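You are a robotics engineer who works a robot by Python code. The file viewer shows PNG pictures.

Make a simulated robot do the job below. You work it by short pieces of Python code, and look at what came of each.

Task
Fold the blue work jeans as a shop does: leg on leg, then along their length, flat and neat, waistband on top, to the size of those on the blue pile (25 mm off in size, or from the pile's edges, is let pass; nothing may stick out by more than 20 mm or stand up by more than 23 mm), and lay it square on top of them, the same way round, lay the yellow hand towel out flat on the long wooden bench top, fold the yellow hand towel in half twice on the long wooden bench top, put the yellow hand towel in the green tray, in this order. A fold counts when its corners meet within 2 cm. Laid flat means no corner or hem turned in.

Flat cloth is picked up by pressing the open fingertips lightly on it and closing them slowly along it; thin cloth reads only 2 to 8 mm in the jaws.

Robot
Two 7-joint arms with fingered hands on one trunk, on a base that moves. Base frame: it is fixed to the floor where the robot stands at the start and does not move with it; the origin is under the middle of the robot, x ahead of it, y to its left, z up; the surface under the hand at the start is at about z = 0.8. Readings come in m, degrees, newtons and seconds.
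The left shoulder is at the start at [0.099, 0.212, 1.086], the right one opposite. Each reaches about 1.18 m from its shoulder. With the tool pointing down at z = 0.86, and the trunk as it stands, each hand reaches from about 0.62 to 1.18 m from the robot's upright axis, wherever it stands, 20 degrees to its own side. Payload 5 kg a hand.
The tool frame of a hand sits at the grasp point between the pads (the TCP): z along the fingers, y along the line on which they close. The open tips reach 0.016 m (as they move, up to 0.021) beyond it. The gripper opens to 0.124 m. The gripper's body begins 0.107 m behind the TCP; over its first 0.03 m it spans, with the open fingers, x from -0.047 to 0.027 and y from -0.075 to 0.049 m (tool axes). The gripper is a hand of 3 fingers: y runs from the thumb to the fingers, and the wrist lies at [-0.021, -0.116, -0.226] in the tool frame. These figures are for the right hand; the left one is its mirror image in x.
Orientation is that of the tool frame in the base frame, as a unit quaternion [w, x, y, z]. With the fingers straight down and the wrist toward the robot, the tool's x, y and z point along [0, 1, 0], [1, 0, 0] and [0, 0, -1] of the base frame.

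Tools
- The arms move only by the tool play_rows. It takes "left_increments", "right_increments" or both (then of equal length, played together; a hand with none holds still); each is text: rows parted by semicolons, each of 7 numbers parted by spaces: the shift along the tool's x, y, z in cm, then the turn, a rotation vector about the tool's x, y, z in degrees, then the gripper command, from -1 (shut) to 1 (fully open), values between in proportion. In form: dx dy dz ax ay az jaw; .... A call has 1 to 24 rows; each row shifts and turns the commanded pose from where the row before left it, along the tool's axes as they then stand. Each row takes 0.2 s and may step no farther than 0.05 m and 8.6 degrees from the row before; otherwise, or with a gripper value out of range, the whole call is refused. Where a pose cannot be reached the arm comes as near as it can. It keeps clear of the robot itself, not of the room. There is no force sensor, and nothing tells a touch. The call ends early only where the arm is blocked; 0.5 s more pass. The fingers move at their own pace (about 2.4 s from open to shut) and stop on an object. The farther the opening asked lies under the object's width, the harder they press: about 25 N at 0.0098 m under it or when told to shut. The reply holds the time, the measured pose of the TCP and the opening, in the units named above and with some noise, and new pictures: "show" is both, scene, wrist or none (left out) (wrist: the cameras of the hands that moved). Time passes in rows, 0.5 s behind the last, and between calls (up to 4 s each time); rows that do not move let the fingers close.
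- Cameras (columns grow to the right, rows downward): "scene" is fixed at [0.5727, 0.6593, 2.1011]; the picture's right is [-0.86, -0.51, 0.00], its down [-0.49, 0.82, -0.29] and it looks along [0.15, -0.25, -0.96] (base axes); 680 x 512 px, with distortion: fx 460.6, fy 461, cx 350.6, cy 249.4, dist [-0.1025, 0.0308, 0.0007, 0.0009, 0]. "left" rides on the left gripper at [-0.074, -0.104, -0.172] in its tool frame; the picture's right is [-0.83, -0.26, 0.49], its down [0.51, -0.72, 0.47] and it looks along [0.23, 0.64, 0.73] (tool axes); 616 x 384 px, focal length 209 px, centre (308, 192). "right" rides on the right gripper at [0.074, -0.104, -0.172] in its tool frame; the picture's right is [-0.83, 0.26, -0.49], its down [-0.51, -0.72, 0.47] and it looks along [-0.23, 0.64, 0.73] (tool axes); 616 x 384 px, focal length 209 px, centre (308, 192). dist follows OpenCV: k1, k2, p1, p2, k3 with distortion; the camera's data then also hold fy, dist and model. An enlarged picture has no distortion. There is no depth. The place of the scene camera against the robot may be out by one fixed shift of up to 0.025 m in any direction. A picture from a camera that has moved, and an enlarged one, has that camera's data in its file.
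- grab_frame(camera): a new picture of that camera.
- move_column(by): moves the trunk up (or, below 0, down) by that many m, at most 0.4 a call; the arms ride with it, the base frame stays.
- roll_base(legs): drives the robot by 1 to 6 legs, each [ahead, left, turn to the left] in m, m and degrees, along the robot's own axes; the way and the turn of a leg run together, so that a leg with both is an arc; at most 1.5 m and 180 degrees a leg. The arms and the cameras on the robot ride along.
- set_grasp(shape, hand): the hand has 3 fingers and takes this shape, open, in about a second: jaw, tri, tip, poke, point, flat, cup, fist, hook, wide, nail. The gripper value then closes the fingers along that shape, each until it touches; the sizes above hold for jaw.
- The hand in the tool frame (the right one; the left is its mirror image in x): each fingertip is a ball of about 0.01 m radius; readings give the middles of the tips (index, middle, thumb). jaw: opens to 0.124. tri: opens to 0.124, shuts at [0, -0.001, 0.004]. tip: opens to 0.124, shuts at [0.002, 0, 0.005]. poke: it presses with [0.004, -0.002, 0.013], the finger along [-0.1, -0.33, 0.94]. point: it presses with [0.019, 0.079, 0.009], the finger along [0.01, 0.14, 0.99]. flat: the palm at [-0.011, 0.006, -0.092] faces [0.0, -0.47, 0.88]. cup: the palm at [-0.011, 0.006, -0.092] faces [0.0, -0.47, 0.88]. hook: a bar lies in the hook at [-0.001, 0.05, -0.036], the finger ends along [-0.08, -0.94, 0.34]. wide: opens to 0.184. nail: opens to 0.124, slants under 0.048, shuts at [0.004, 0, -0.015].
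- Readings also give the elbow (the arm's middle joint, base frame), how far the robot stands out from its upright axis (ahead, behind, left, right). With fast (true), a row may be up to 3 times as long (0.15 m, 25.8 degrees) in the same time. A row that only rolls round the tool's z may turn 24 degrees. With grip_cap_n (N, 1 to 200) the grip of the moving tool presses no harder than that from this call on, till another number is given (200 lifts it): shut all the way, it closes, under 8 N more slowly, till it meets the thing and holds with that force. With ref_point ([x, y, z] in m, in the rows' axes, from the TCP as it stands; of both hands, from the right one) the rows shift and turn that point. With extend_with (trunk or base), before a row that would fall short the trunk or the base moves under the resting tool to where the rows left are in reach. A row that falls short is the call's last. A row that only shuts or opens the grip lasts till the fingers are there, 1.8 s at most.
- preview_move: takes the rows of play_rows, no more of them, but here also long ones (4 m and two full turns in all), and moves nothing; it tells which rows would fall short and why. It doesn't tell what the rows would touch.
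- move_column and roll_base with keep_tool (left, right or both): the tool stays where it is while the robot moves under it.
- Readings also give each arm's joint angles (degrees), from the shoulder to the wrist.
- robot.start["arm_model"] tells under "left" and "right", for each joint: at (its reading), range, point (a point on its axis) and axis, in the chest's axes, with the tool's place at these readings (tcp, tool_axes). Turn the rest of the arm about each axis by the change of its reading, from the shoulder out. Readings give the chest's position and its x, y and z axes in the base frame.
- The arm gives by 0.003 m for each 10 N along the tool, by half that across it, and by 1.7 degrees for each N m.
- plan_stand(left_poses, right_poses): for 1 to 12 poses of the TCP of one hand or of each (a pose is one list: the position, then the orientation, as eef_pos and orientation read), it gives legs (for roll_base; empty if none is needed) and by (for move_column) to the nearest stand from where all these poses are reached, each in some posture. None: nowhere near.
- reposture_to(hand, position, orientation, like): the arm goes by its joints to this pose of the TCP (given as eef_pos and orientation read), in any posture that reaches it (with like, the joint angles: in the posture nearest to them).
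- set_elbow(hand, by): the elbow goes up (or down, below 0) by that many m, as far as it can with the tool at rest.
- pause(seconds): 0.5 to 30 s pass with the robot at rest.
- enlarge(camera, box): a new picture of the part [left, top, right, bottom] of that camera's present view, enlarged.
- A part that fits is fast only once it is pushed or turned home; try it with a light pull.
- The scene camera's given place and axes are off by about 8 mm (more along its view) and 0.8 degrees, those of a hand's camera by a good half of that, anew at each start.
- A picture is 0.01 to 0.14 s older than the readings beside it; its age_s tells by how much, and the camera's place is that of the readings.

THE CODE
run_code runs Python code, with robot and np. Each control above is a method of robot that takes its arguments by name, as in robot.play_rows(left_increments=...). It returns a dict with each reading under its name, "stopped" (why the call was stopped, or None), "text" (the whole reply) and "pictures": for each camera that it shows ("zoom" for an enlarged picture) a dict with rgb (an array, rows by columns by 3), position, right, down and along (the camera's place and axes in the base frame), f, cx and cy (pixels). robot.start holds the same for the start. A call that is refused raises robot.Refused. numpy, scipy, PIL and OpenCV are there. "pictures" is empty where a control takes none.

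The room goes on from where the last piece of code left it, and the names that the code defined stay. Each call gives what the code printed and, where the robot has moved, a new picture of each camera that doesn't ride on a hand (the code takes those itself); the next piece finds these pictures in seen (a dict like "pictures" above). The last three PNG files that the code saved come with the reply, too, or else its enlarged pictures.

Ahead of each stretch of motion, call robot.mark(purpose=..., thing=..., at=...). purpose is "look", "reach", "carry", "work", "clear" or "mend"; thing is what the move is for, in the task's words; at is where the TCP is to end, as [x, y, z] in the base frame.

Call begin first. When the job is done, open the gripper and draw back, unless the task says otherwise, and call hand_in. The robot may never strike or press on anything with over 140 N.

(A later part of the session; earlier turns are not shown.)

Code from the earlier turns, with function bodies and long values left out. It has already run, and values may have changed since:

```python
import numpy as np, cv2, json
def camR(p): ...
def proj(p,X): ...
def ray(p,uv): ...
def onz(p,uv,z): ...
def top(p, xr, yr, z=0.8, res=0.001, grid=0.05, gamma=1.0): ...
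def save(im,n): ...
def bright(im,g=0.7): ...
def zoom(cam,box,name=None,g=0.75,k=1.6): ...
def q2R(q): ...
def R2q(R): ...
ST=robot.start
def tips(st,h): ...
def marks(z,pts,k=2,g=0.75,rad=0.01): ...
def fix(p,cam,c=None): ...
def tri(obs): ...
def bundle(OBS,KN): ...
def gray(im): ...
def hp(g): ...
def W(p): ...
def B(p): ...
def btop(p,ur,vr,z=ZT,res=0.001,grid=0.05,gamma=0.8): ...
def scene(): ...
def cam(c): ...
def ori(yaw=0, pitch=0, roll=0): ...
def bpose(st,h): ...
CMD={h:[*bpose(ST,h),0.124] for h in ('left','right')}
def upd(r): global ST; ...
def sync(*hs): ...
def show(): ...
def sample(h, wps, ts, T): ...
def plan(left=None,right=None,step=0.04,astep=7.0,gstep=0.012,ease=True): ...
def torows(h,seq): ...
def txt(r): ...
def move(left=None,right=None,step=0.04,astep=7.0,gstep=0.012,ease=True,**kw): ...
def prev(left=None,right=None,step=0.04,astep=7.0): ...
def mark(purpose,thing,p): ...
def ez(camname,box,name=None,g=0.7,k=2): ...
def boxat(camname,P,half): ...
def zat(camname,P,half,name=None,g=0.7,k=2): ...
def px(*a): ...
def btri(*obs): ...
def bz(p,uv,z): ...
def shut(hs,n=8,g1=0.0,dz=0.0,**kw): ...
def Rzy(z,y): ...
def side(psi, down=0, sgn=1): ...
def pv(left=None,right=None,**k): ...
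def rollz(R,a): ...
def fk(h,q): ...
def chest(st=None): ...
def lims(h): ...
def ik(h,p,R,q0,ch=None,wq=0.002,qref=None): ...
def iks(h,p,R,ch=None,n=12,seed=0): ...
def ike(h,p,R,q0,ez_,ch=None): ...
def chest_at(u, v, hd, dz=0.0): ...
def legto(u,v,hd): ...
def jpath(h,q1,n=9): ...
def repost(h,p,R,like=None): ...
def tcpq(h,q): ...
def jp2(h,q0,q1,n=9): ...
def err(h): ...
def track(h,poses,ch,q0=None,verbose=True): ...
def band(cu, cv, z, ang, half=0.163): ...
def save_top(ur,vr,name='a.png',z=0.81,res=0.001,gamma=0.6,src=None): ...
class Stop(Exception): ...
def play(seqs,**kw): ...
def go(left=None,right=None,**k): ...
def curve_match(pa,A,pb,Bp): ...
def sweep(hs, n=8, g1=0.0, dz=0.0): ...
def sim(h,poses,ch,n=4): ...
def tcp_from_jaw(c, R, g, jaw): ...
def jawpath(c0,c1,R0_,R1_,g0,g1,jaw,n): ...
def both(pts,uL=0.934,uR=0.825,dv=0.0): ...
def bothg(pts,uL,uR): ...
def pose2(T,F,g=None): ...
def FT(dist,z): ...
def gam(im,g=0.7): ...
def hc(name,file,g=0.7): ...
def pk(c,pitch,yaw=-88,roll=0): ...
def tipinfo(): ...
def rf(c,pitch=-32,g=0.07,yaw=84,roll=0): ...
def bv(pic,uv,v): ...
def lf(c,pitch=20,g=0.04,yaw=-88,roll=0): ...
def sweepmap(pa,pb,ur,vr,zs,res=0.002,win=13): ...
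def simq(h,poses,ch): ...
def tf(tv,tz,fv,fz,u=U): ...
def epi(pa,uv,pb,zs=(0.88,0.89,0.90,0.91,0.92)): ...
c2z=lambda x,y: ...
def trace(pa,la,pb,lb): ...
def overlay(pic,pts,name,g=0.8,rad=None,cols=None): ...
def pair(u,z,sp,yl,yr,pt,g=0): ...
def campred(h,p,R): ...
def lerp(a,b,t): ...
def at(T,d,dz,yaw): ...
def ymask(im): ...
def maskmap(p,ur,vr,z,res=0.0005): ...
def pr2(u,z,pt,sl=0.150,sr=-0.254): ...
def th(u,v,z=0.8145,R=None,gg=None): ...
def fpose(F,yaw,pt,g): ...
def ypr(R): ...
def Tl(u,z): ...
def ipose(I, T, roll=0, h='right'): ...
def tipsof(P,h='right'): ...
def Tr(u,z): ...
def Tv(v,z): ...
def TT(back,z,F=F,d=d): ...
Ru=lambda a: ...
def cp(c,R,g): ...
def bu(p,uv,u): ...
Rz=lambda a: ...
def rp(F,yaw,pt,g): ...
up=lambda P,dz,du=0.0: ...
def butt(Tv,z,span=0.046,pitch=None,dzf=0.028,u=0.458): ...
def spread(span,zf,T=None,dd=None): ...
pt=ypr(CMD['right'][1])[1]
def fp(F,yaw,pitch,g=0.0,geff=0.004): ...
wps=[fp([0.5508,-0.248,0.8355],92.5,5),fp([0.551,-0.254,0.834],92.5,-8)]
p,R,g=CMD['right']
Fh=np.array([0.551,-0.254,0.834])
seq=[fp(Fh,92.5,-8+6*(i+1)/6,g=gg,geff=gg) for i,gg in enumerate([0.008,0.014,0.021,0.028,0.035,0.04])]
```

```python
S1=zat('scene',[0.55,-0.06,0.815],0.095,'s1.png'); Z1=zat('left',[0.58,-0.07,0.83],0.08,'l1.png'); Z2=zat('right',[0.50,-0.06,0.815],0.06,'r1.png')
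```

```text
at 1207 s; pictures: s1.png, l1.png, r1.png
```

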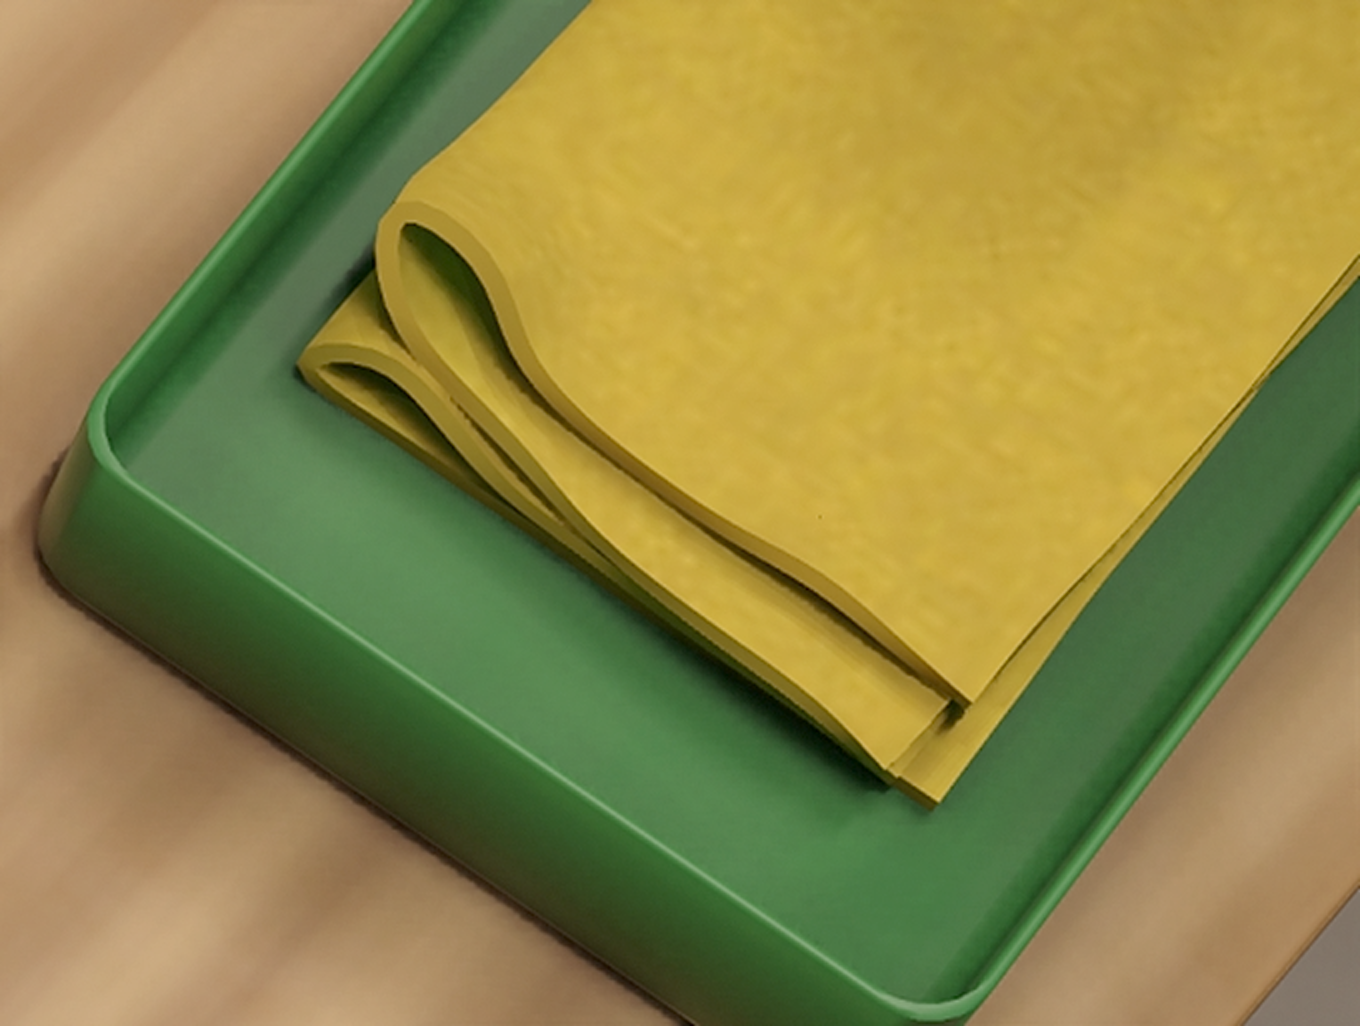

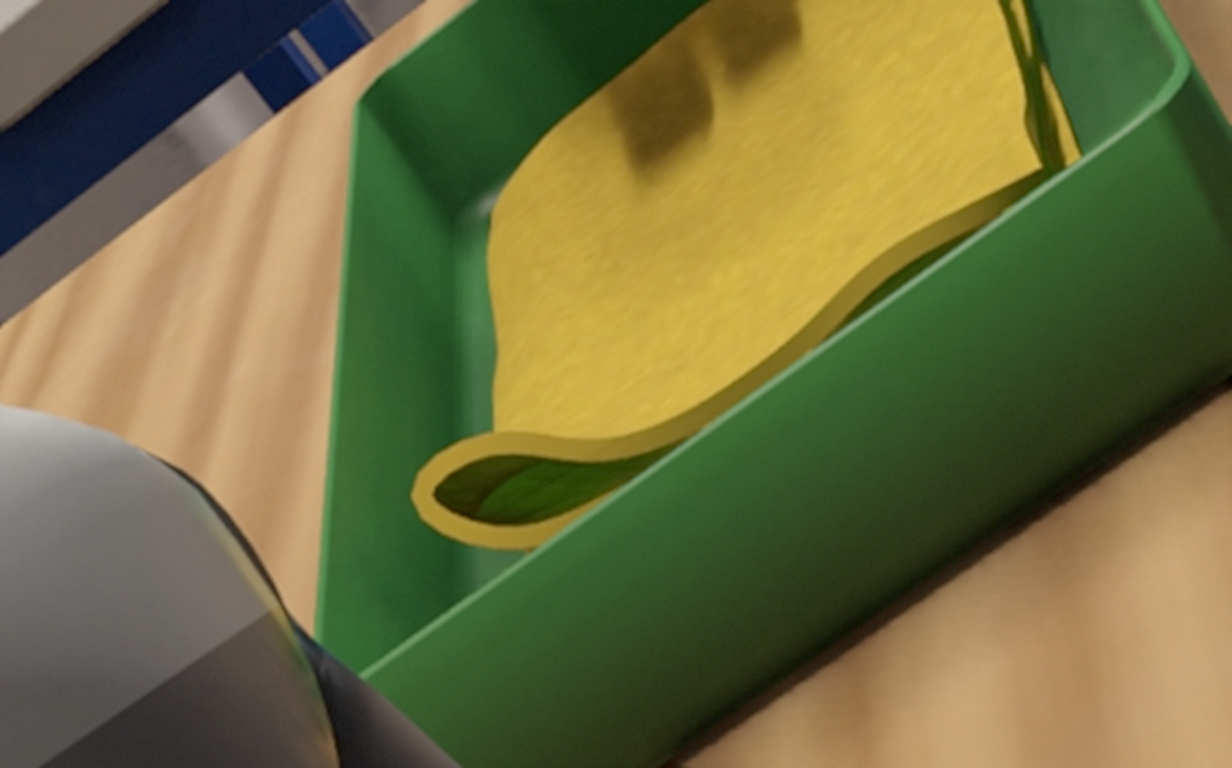

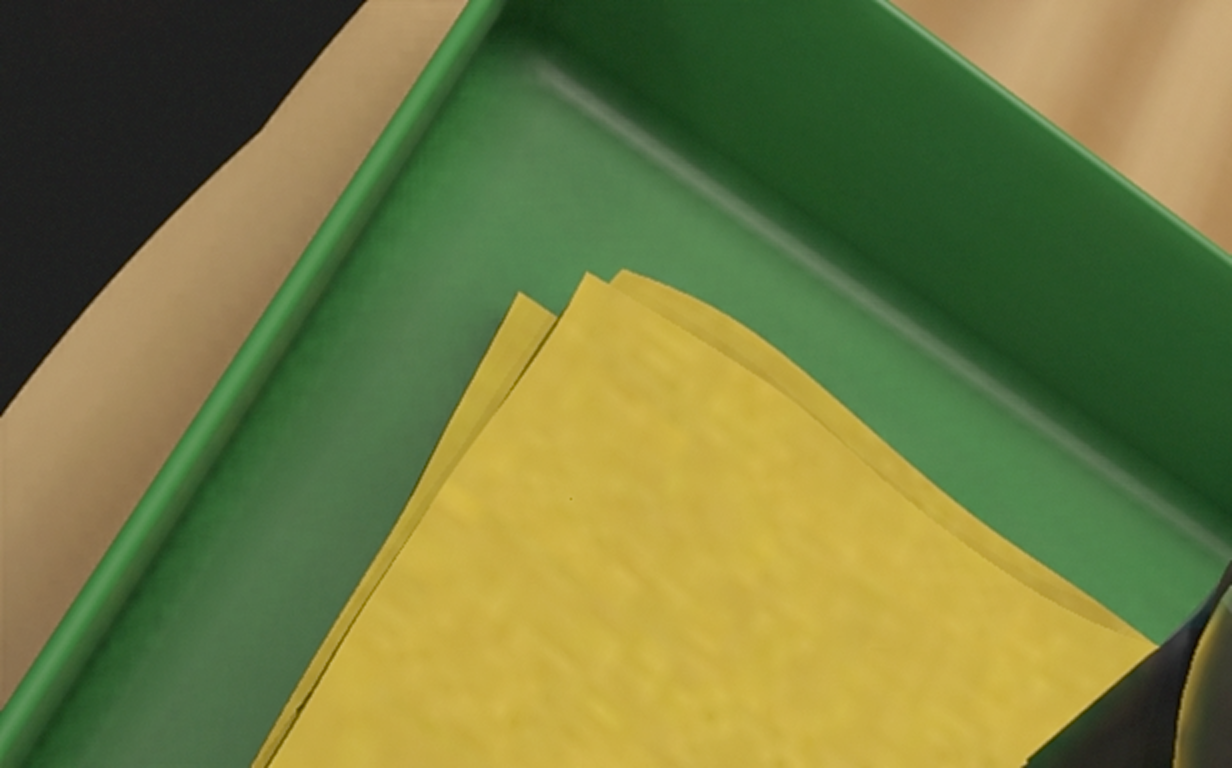

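```python
a=btri((S1,(937,800)),(Z2,(520,291))); print('L1',a)
b=btri((S1,(886,767)),(Z2,(624,268))); print('L3',b)
c=btri((S1,(972,701)),(Z2,(587,271))); print('L4',c)
for n,(x,y) in {'13':(a,b),'14':(a,c),'34':(b,c)}.items(): print(n,((x[0]-y[0])*1000).round(1),'plan %.1f 3d %.1f'%(np.linalg.norm((x[0]-y[0])[:2])*1000,np.linalg.norm(x[0]-y[0])*1000))
print('L4 scene/left',btri((S1,(972,701)),(Z1,(1043,167))))
print('top loop apex',btri((S1,(383,215)),(Z1,(412,492))))
print('bottom apex',bz(S1,(298,362),0.814))
print('tray corner',btri((S1,(88,420)),(Z1,(315,690))) )
```

```text
L1 (array([ 0.4793, -0.049 ,  0.8107]), [array([-0., -0.]), array([0., 0.])])
L3 (array([ 0.4905, -0.042 ,  0.8207]), [array([-1., -1.]), array([-1., -1.])])
L4 (array([ 0.486 , -0.0591,  0.8287]), [array([-0., -1.]), array([-0., -0.])])
13 [-11.2  -7.  -10. ] plan 13.2 3d 16.5
14 [ -6.7  10.1 -18. ] plan 12.1 3d 21.7
34 [ 4.5 17.1 -8. ] plan 17.7 3d 19.4
L4 scene/left (array([ 0.4839, -0.0638,  0.8218]), [array([11.,  6.]), array([-9.,  7.])])
top loop apex (array([ 0.6275, -0.0597,  0.8418]), [array([12.,  4.]), array([-9.,  8.])])
bottom apex [ 0.6269 -0.0397  0.814 ]
tray corner (array([0.6425, 0.0154, 0.8464]), [array([9., 2.]), array([-7.,  7.])])
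at 1207 s; pictures: none, as the robot has not moved
```

```python
mark('work','yellow hand towel',[0.60,-0.095,0.84])
pz=-6
go(right=[fp([0.585,-0.16,0.868],92.5,pz,0.04,0.04),fp([0.601,-0.118,0.848],92.5,pz,0.04,0.04)],step=0.02)
show(); print([B(t).round(4) for t in tips(ST,'right')])
Z2=zat('right',[0.585,-0.08,0.83],0.07,'r0.png')
go(right=[fp([0.601,-0.105,0.839],92.5,pz,0.04,0.04),fp([0.600,-0.085,0.837],92.5,pz,0.04,0.04),fp([0.5995,-0.068,0.8355],92.5,pz,0.04,0.04)],step=0.006)
show(); print([B(t).round(4) for t in tips(ST,'right')])
Z2=zat('right',[0.56,-0.06,0.82],0.09,'r1.png'); S1=zat('scene',[0.55,-0.06,0.815],0.095,'s1.png')
```

```text
left p [0.5009 0.4489 0.899 ] err [ 0.3 -0.5 -0.1] ang 0.1 open 0.059 q [80.4, 49.9, -34.8, 86.4, 104.0, -85.2, -60.2] elb [0.1  0.71 0.98]
right p [ 0.6027 -0.1484  0.854 ] err [ 0.4 -1.1 -2.1] ang 0.5 open 0.0394 q [101.7, 41.5, -63.5, 65.1, 100.9, -85.9, -72.3] elb [ 0.2  -0.36  1.06]
base [-0.2475  0.1476] 0.5 trunk [-0.37, 0.193] t 1209.1 stopped None
[array([ 0.5947, -0.1187,  0.8464]), array([ 0.6181, -0.1185,  0.8459]), array([ 0.6043, -0.1797,  0.8544])]
left p [0.5009 0.4489 0.8993] err [ 0.3 -0.5  0.2] ang 0.1 open 0.059 q [80.4, 49.9, -34.8, 86.3, 104.0, -85.2, -60.2] elb [0.09 0.71 0.98]
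right p [ 0.5996 -0.0988  0.844 ] err [-1.1 -1.5  0.4] ang 0.5 open 0.0394 q [100.5, 39.1, -63.3, 67.6, 99.1, -83.8, -68.4] elb [ 0.21 -0.34  1.05]
base [-0.2475  0.1476] 0.5 trunk [-0.37, 0.193] t 1211.5 stopped None
[array([ 0.5916, -0.0691,  0.8364]), array([ 0.6151, -0.0689,  0.836 ]), array([ 0.6012, -0.1301,  0.8443])]
at 1211 s; pictures: scene, r0.png, r1.png, s1.png
```

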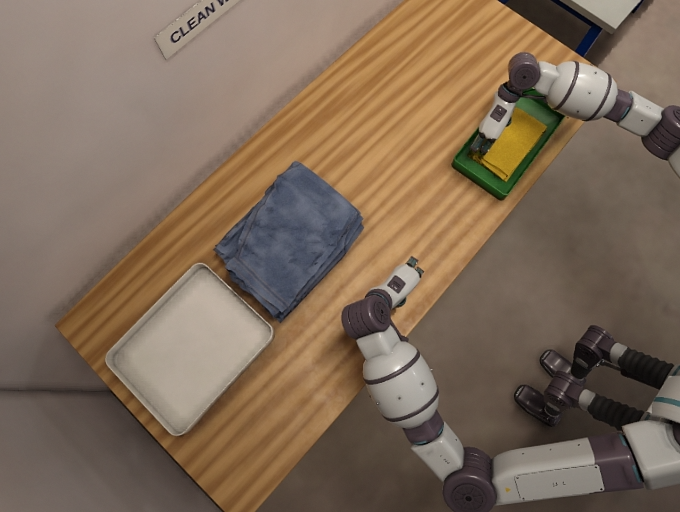

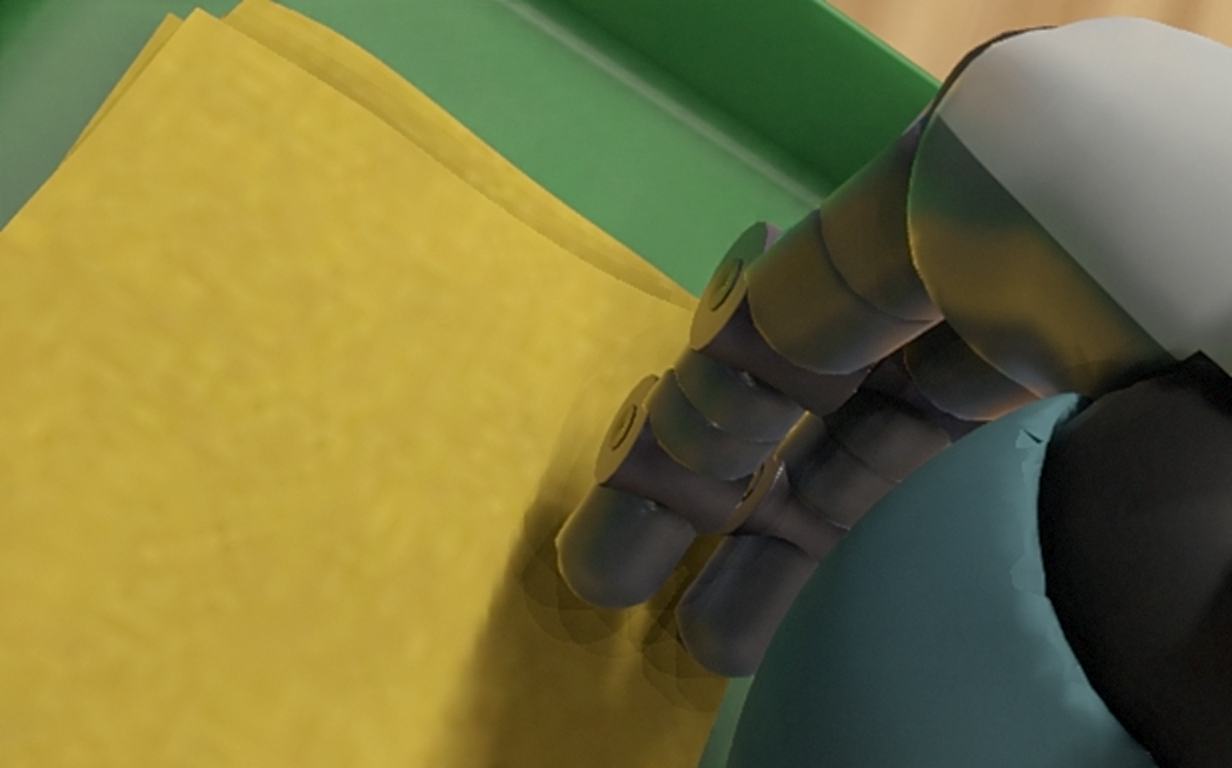

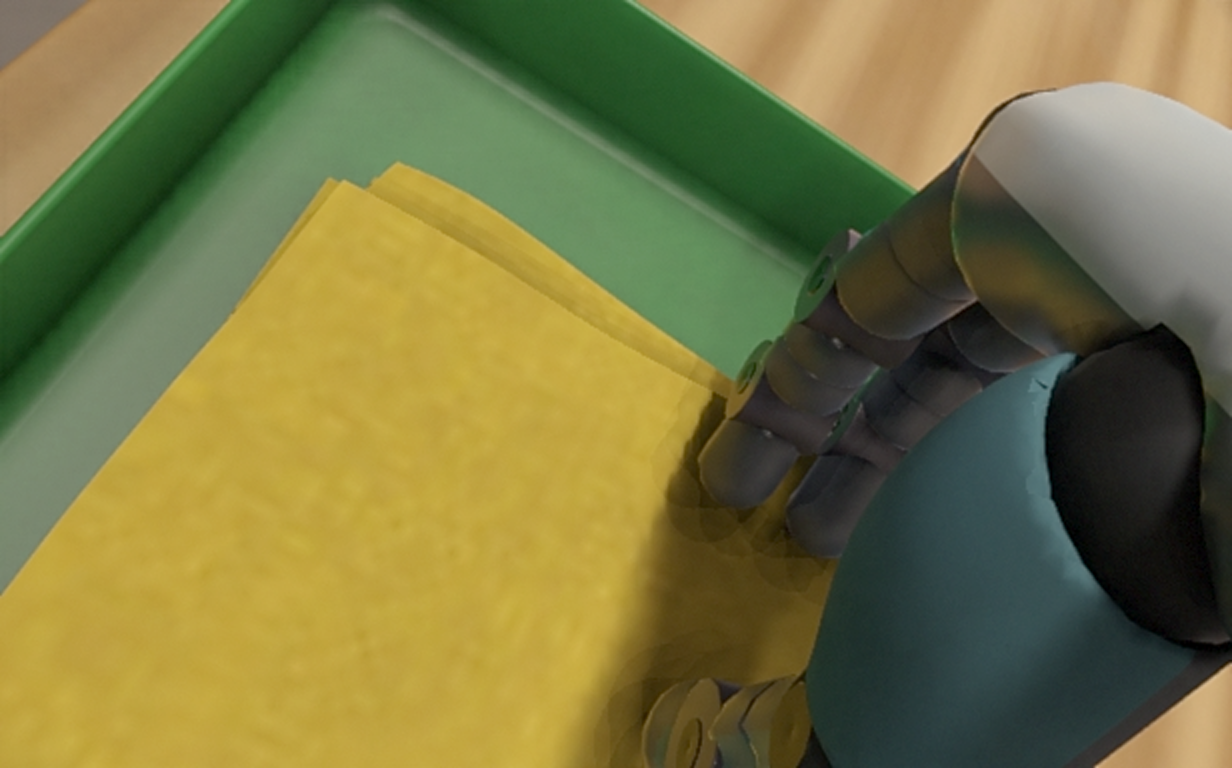

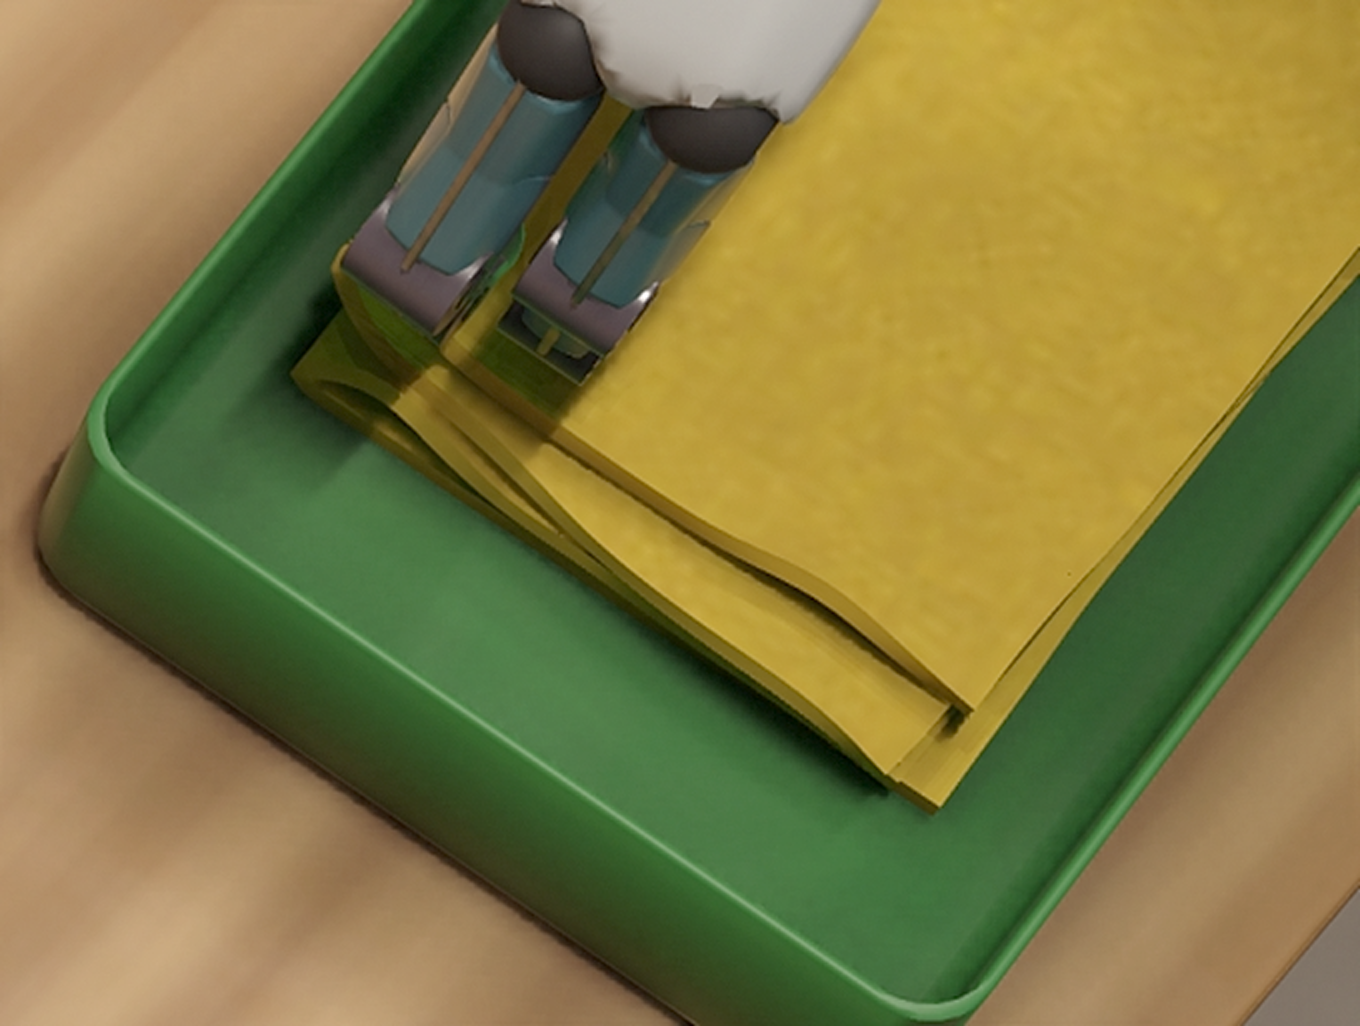

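```python
P=fp([0.605,-0.060,0.8305],92.5,pz,0.04,0.04)
go(right=[fp([0.6035,-0.062,0.835],92.5,pz,0.04,0.04),P],step=0.004)
print([B(t).round(4) for t in tips(ST,'right')])
S0=zat('scene',[0.55,-0.06,0.815],0.095,'s0.png')
go(right=[fp([0.605,-0.060,0.845],92.5,pz,0.04,0.04),fp([0.595,-0.075,0.875],92.5,pz,0.04,0.04)],step=0.012)
show()
S1=zat('scene',[0.55,-0.06,0.815],0.095,'s1.png'); Z1=zat('left',[0.58,-0.07,0.83],0.08,'l1.png')
```

```text
[array([ 0.5972, -0.0608,  0.8314]), array([ 0.6214, -0.059 ,  0.8313]), array([ 0.6076, -0.1202,  0.8396])]
left p [0.5007 0.4489 0.8994] err [ 0.1 -0.5  0.3] ang 0.0 open 0.059 q [80.2, 49.8, -34.9, 86.3, 104.0, -85.1, -60.3] elb [0.09 0.71 0.99]
right p [ 0.5957 -0.1039  0.882 ] err [-0.6  0.4 -1.1] ang 0.3 open 0.0404 q [102.4, 40.4, -62.7, 69.3, 100.1, -86.0, -66.7] elb [ 0.21 -0.35  1.07]
base [-0.2475  0.1476] 0.5 trunk [-0.37, 0.193] t 1214.3 stopped None
at 1214 s; pictures: scene, s0.png, s1.png, l1.png
```

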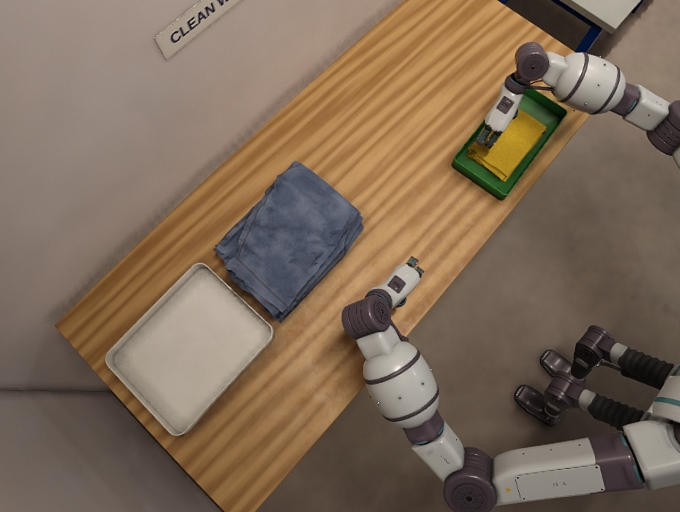

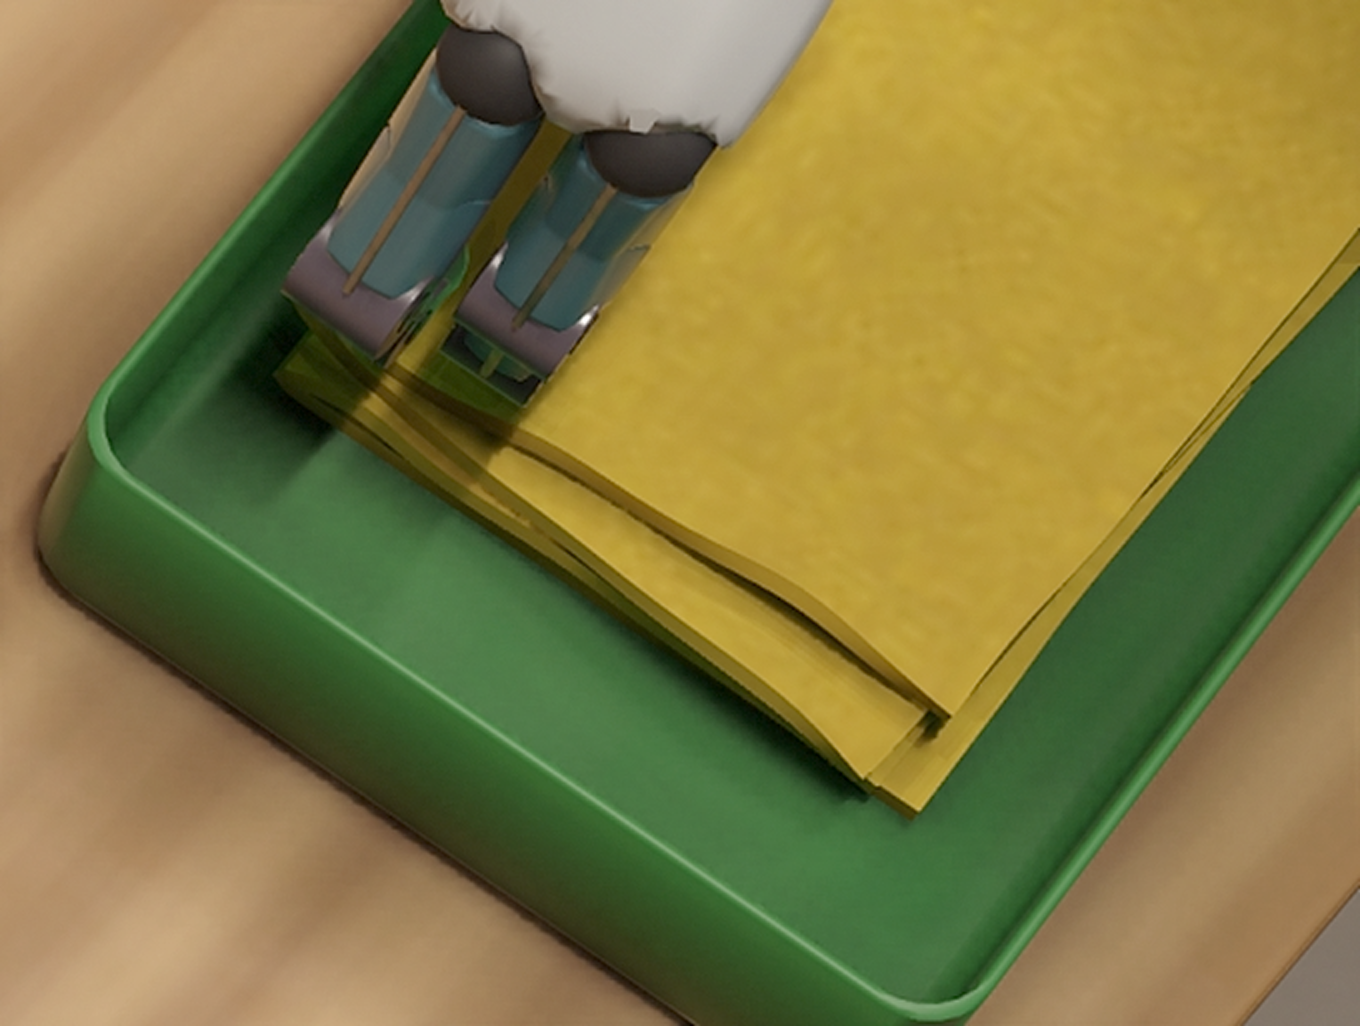

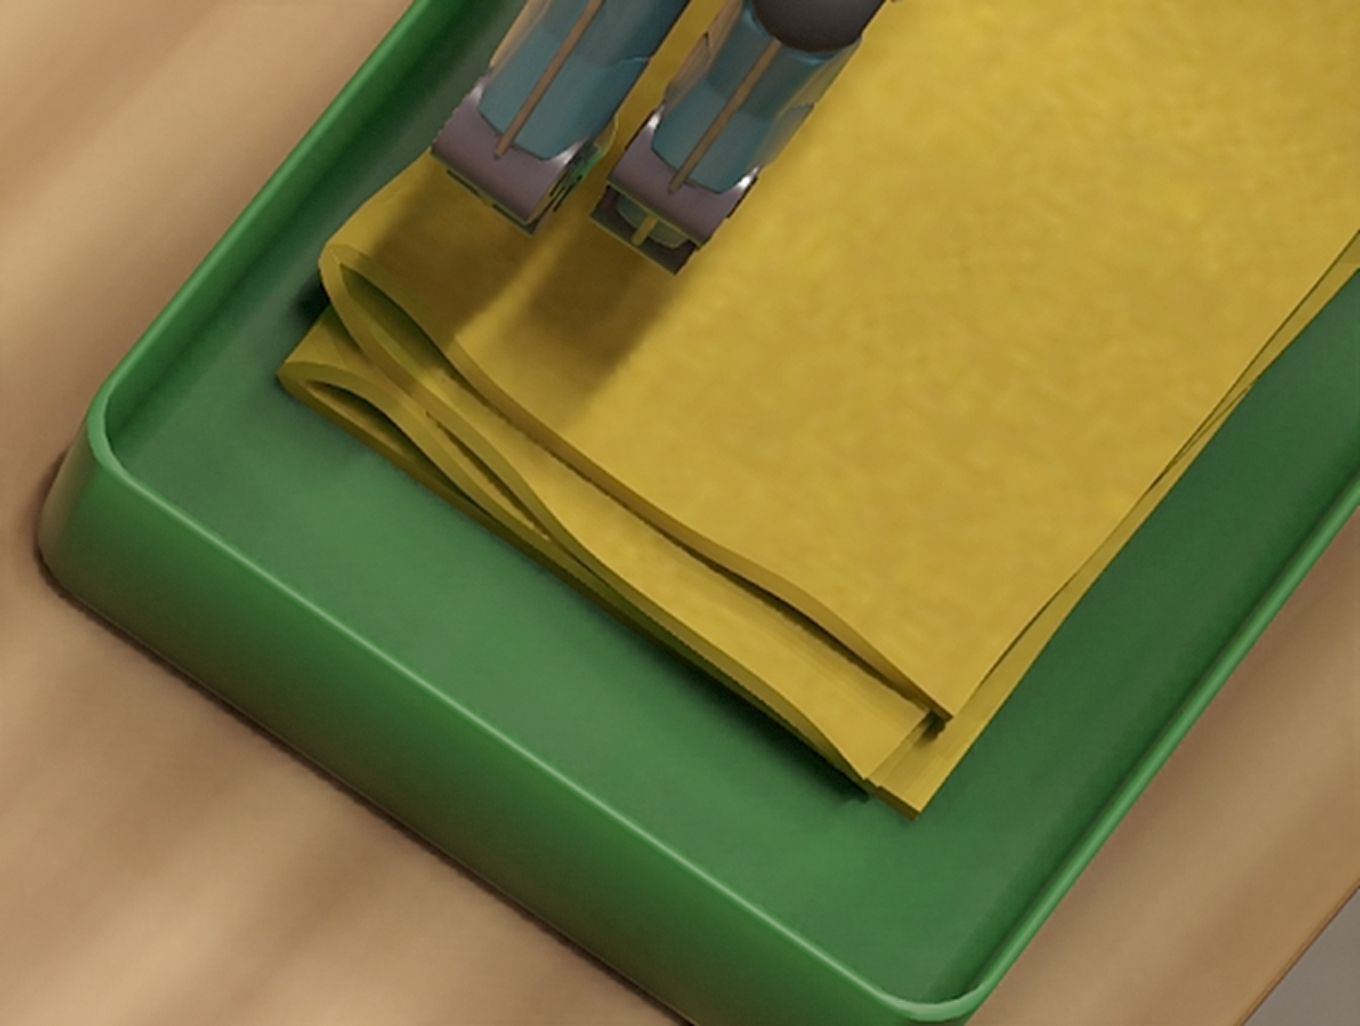

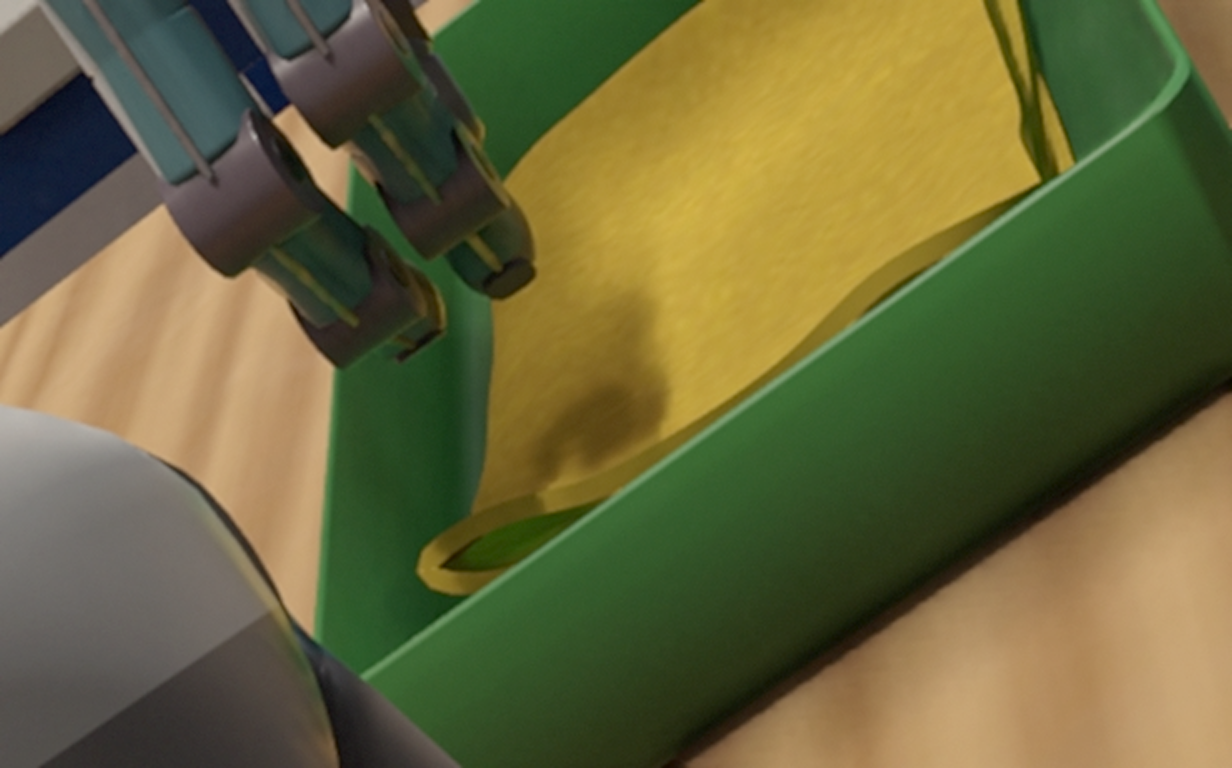

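```python
t=btri((S1,(320,262)),(Z1,(417,568))); print('top apex',t, (t[0]+[0.002,0.0047,0.007]).round(4))
print('bottom apex',bz(S1,(277,376),0.814).round(4))
Z2=zat('right',[0.50,-0.055,0.815],0.05,'r1.png'); Rr=hc('right','r0.png')
```

```text
top apex (array([ 0.6328, -0.0494,  0.8319]), [array([7., 2.]), array([-5.,  6.])]) [ 0.6348 -0.0447  0.8389]
bottom apex [ 0.6281 -0.0346  0.814 ]
at 1214 s; pictures: r1.png, r0.png
```

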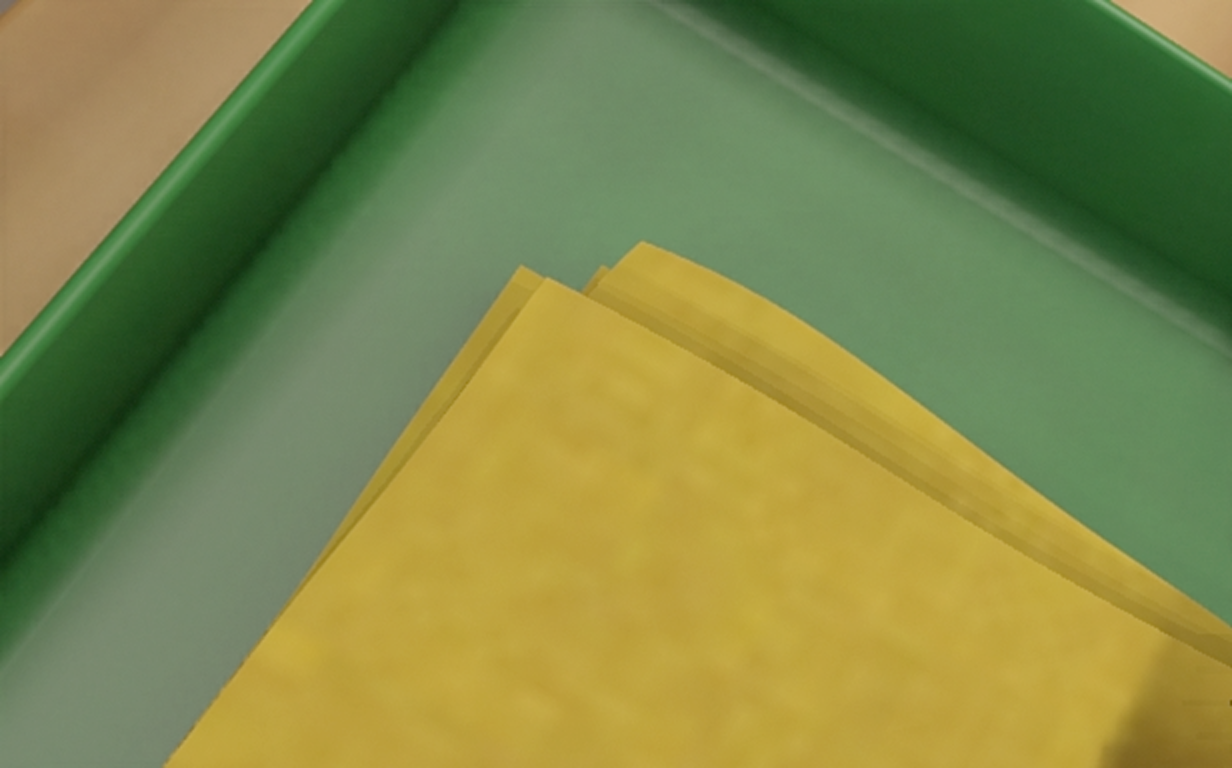

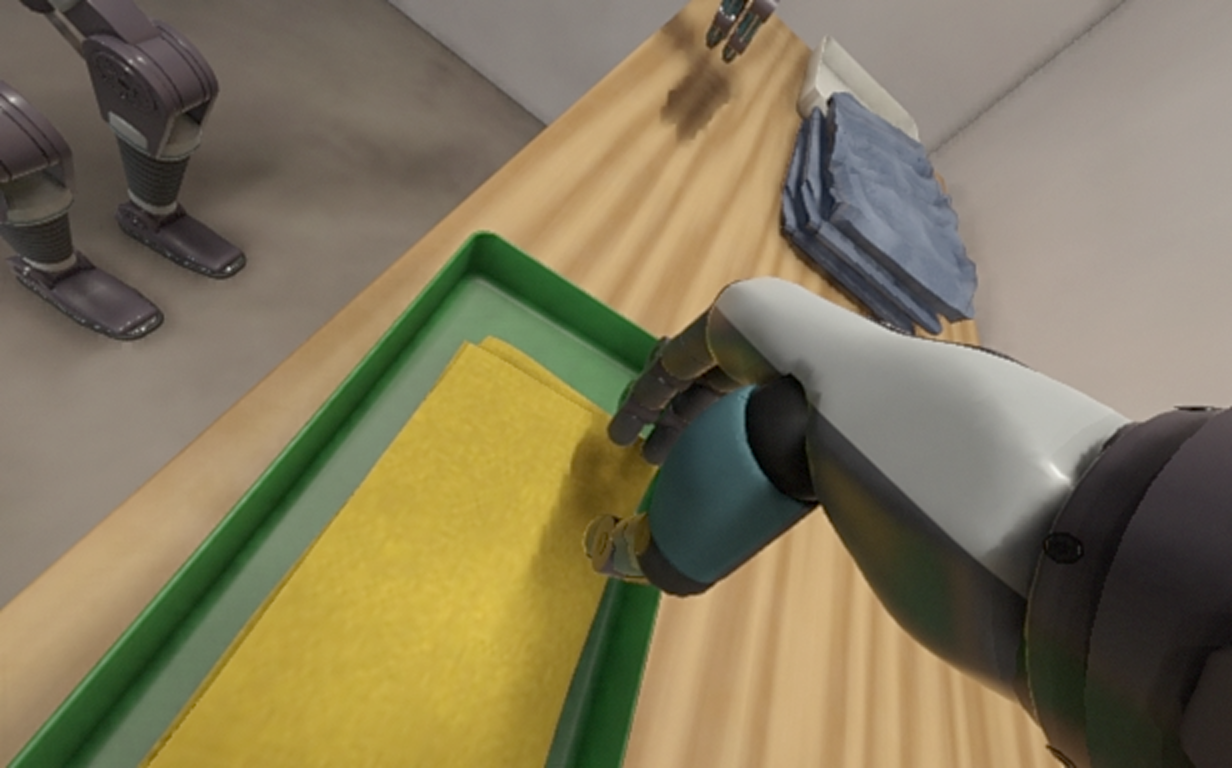

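```python
C={'L1':btri((S1,(920,811)),(Z2,(521,265))),'L2':btri((S1,(876,783)),(Z2,(601,265))),'L3':btri((S1,(867,777)),(Z2,(643,240))),'L4':btri((S1,(951,714)),(Z2,(546,277)))}
import itertools
for k,v in C.items(): print(k,v[0].round(4),v[1])
for a,b in itertools.combinations(C,2):
    dd=C[a][0]-C[b][0]; print(a,b,(dd*1000).round(1),'plan %.1f 3d %.1f'%(np.linalg.norm(dd[:2])*1000,np.linalg.norm(dd)*1000))
```

```text
L1 [ 0.4801 -0.0451  0.8105] [array([1., 0.]), array([2., 1.])]
L2 [ 0.4892 -0.0414  0.8153] [array([3., 1.]), array([5., 3.])]
L3 [ 0.4916 -0.038   0.8206] [array([ 0., -0.]), array([1., 1.])]
L4 [ 0.4866 -0.0548  0.8281] [array([3., 1.]), array([5., 3.])]
L1 L2 [-9.1 -3.7 -4.8] plan 9.8 3d 11.0
L1 L3 [-11.5  -7.2 -10.1] plan 13.5 3d 16.9
L1 L4 [ -6.5   9.6 -17.6] plan 11.6 3d 21.1
L2 L3 [-2.4 -3.4 -5.3] plan 4.2 3d 6.7
L2 L4 [  2.6  13.4 -12.8] plan 13.6 3d 18.7
L3 L4 [ 5.  16.8 -7.5] plan 17.5 3d 19.1
at 1214 s; pictures: none, as the robot has not moved
```

```python
mark('work','yellow hand towel',[0.506,-0.095,0.84])
q=lambda F:fp(F,92.5,pz,0.04,0.04)
go(right=[q([0.54,-0.10,0.866]),q([0.508,-0.10,0.848])],step=0.02)
go(right=[q([0.506,-0.092,0.838]),q([0.505,-0.072,0.836]),q([0.5045,-0.065,0.834]),q([0.504,-0.0635,0.831])],step=0.005)
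print([B(t).round(4) for t in tips(ST,'right')])
S0=zat('scene',[0.55,-0.06,0.815],0.095,'s0.png')
go(right=[q([0.504,-0.063,0.845]),q([0.515,-0.085,0.885])],step=0.014)
show()
S1=zat('scene',[0.55,-0.06,0.815],0.095,'s1.png'); Z2=zat('right',[0.50,-0.055,0.815],0.05,'r1.png')
```

```text
[array([ 0.4954, -0.0665,  0.8309]), array([ 0.5197, -0.0654,  0.8321]), array([ 0.5065, -0.126 ,  0.839 ])]
left p [0.5007 0.449  0.8992] err [ 0.2 -0.4  0.1] ang 0.1 open 0.059 q [80.3, 49.9, -34.9, 86.3, 104.0, -85.2, -60.3] elb [0.09 0.71 0.98]
right p [ 0.5151 -0.1145  0.8931] err [-1.2 -0.2 -0. ] ang 0.3 open 0.0409 q [98.7, 49.9, -61.3, 86.3, 101.8, -83.9, -59.6] elb [ 0.15 -0.41  1.06]
base [-0.2475  0.1476] 0.5 trunk [-0.37, 0.193] t 1220.0 stopped None
at 1220 s; pictures: scene, s0.png, s1.png, r1.png
```

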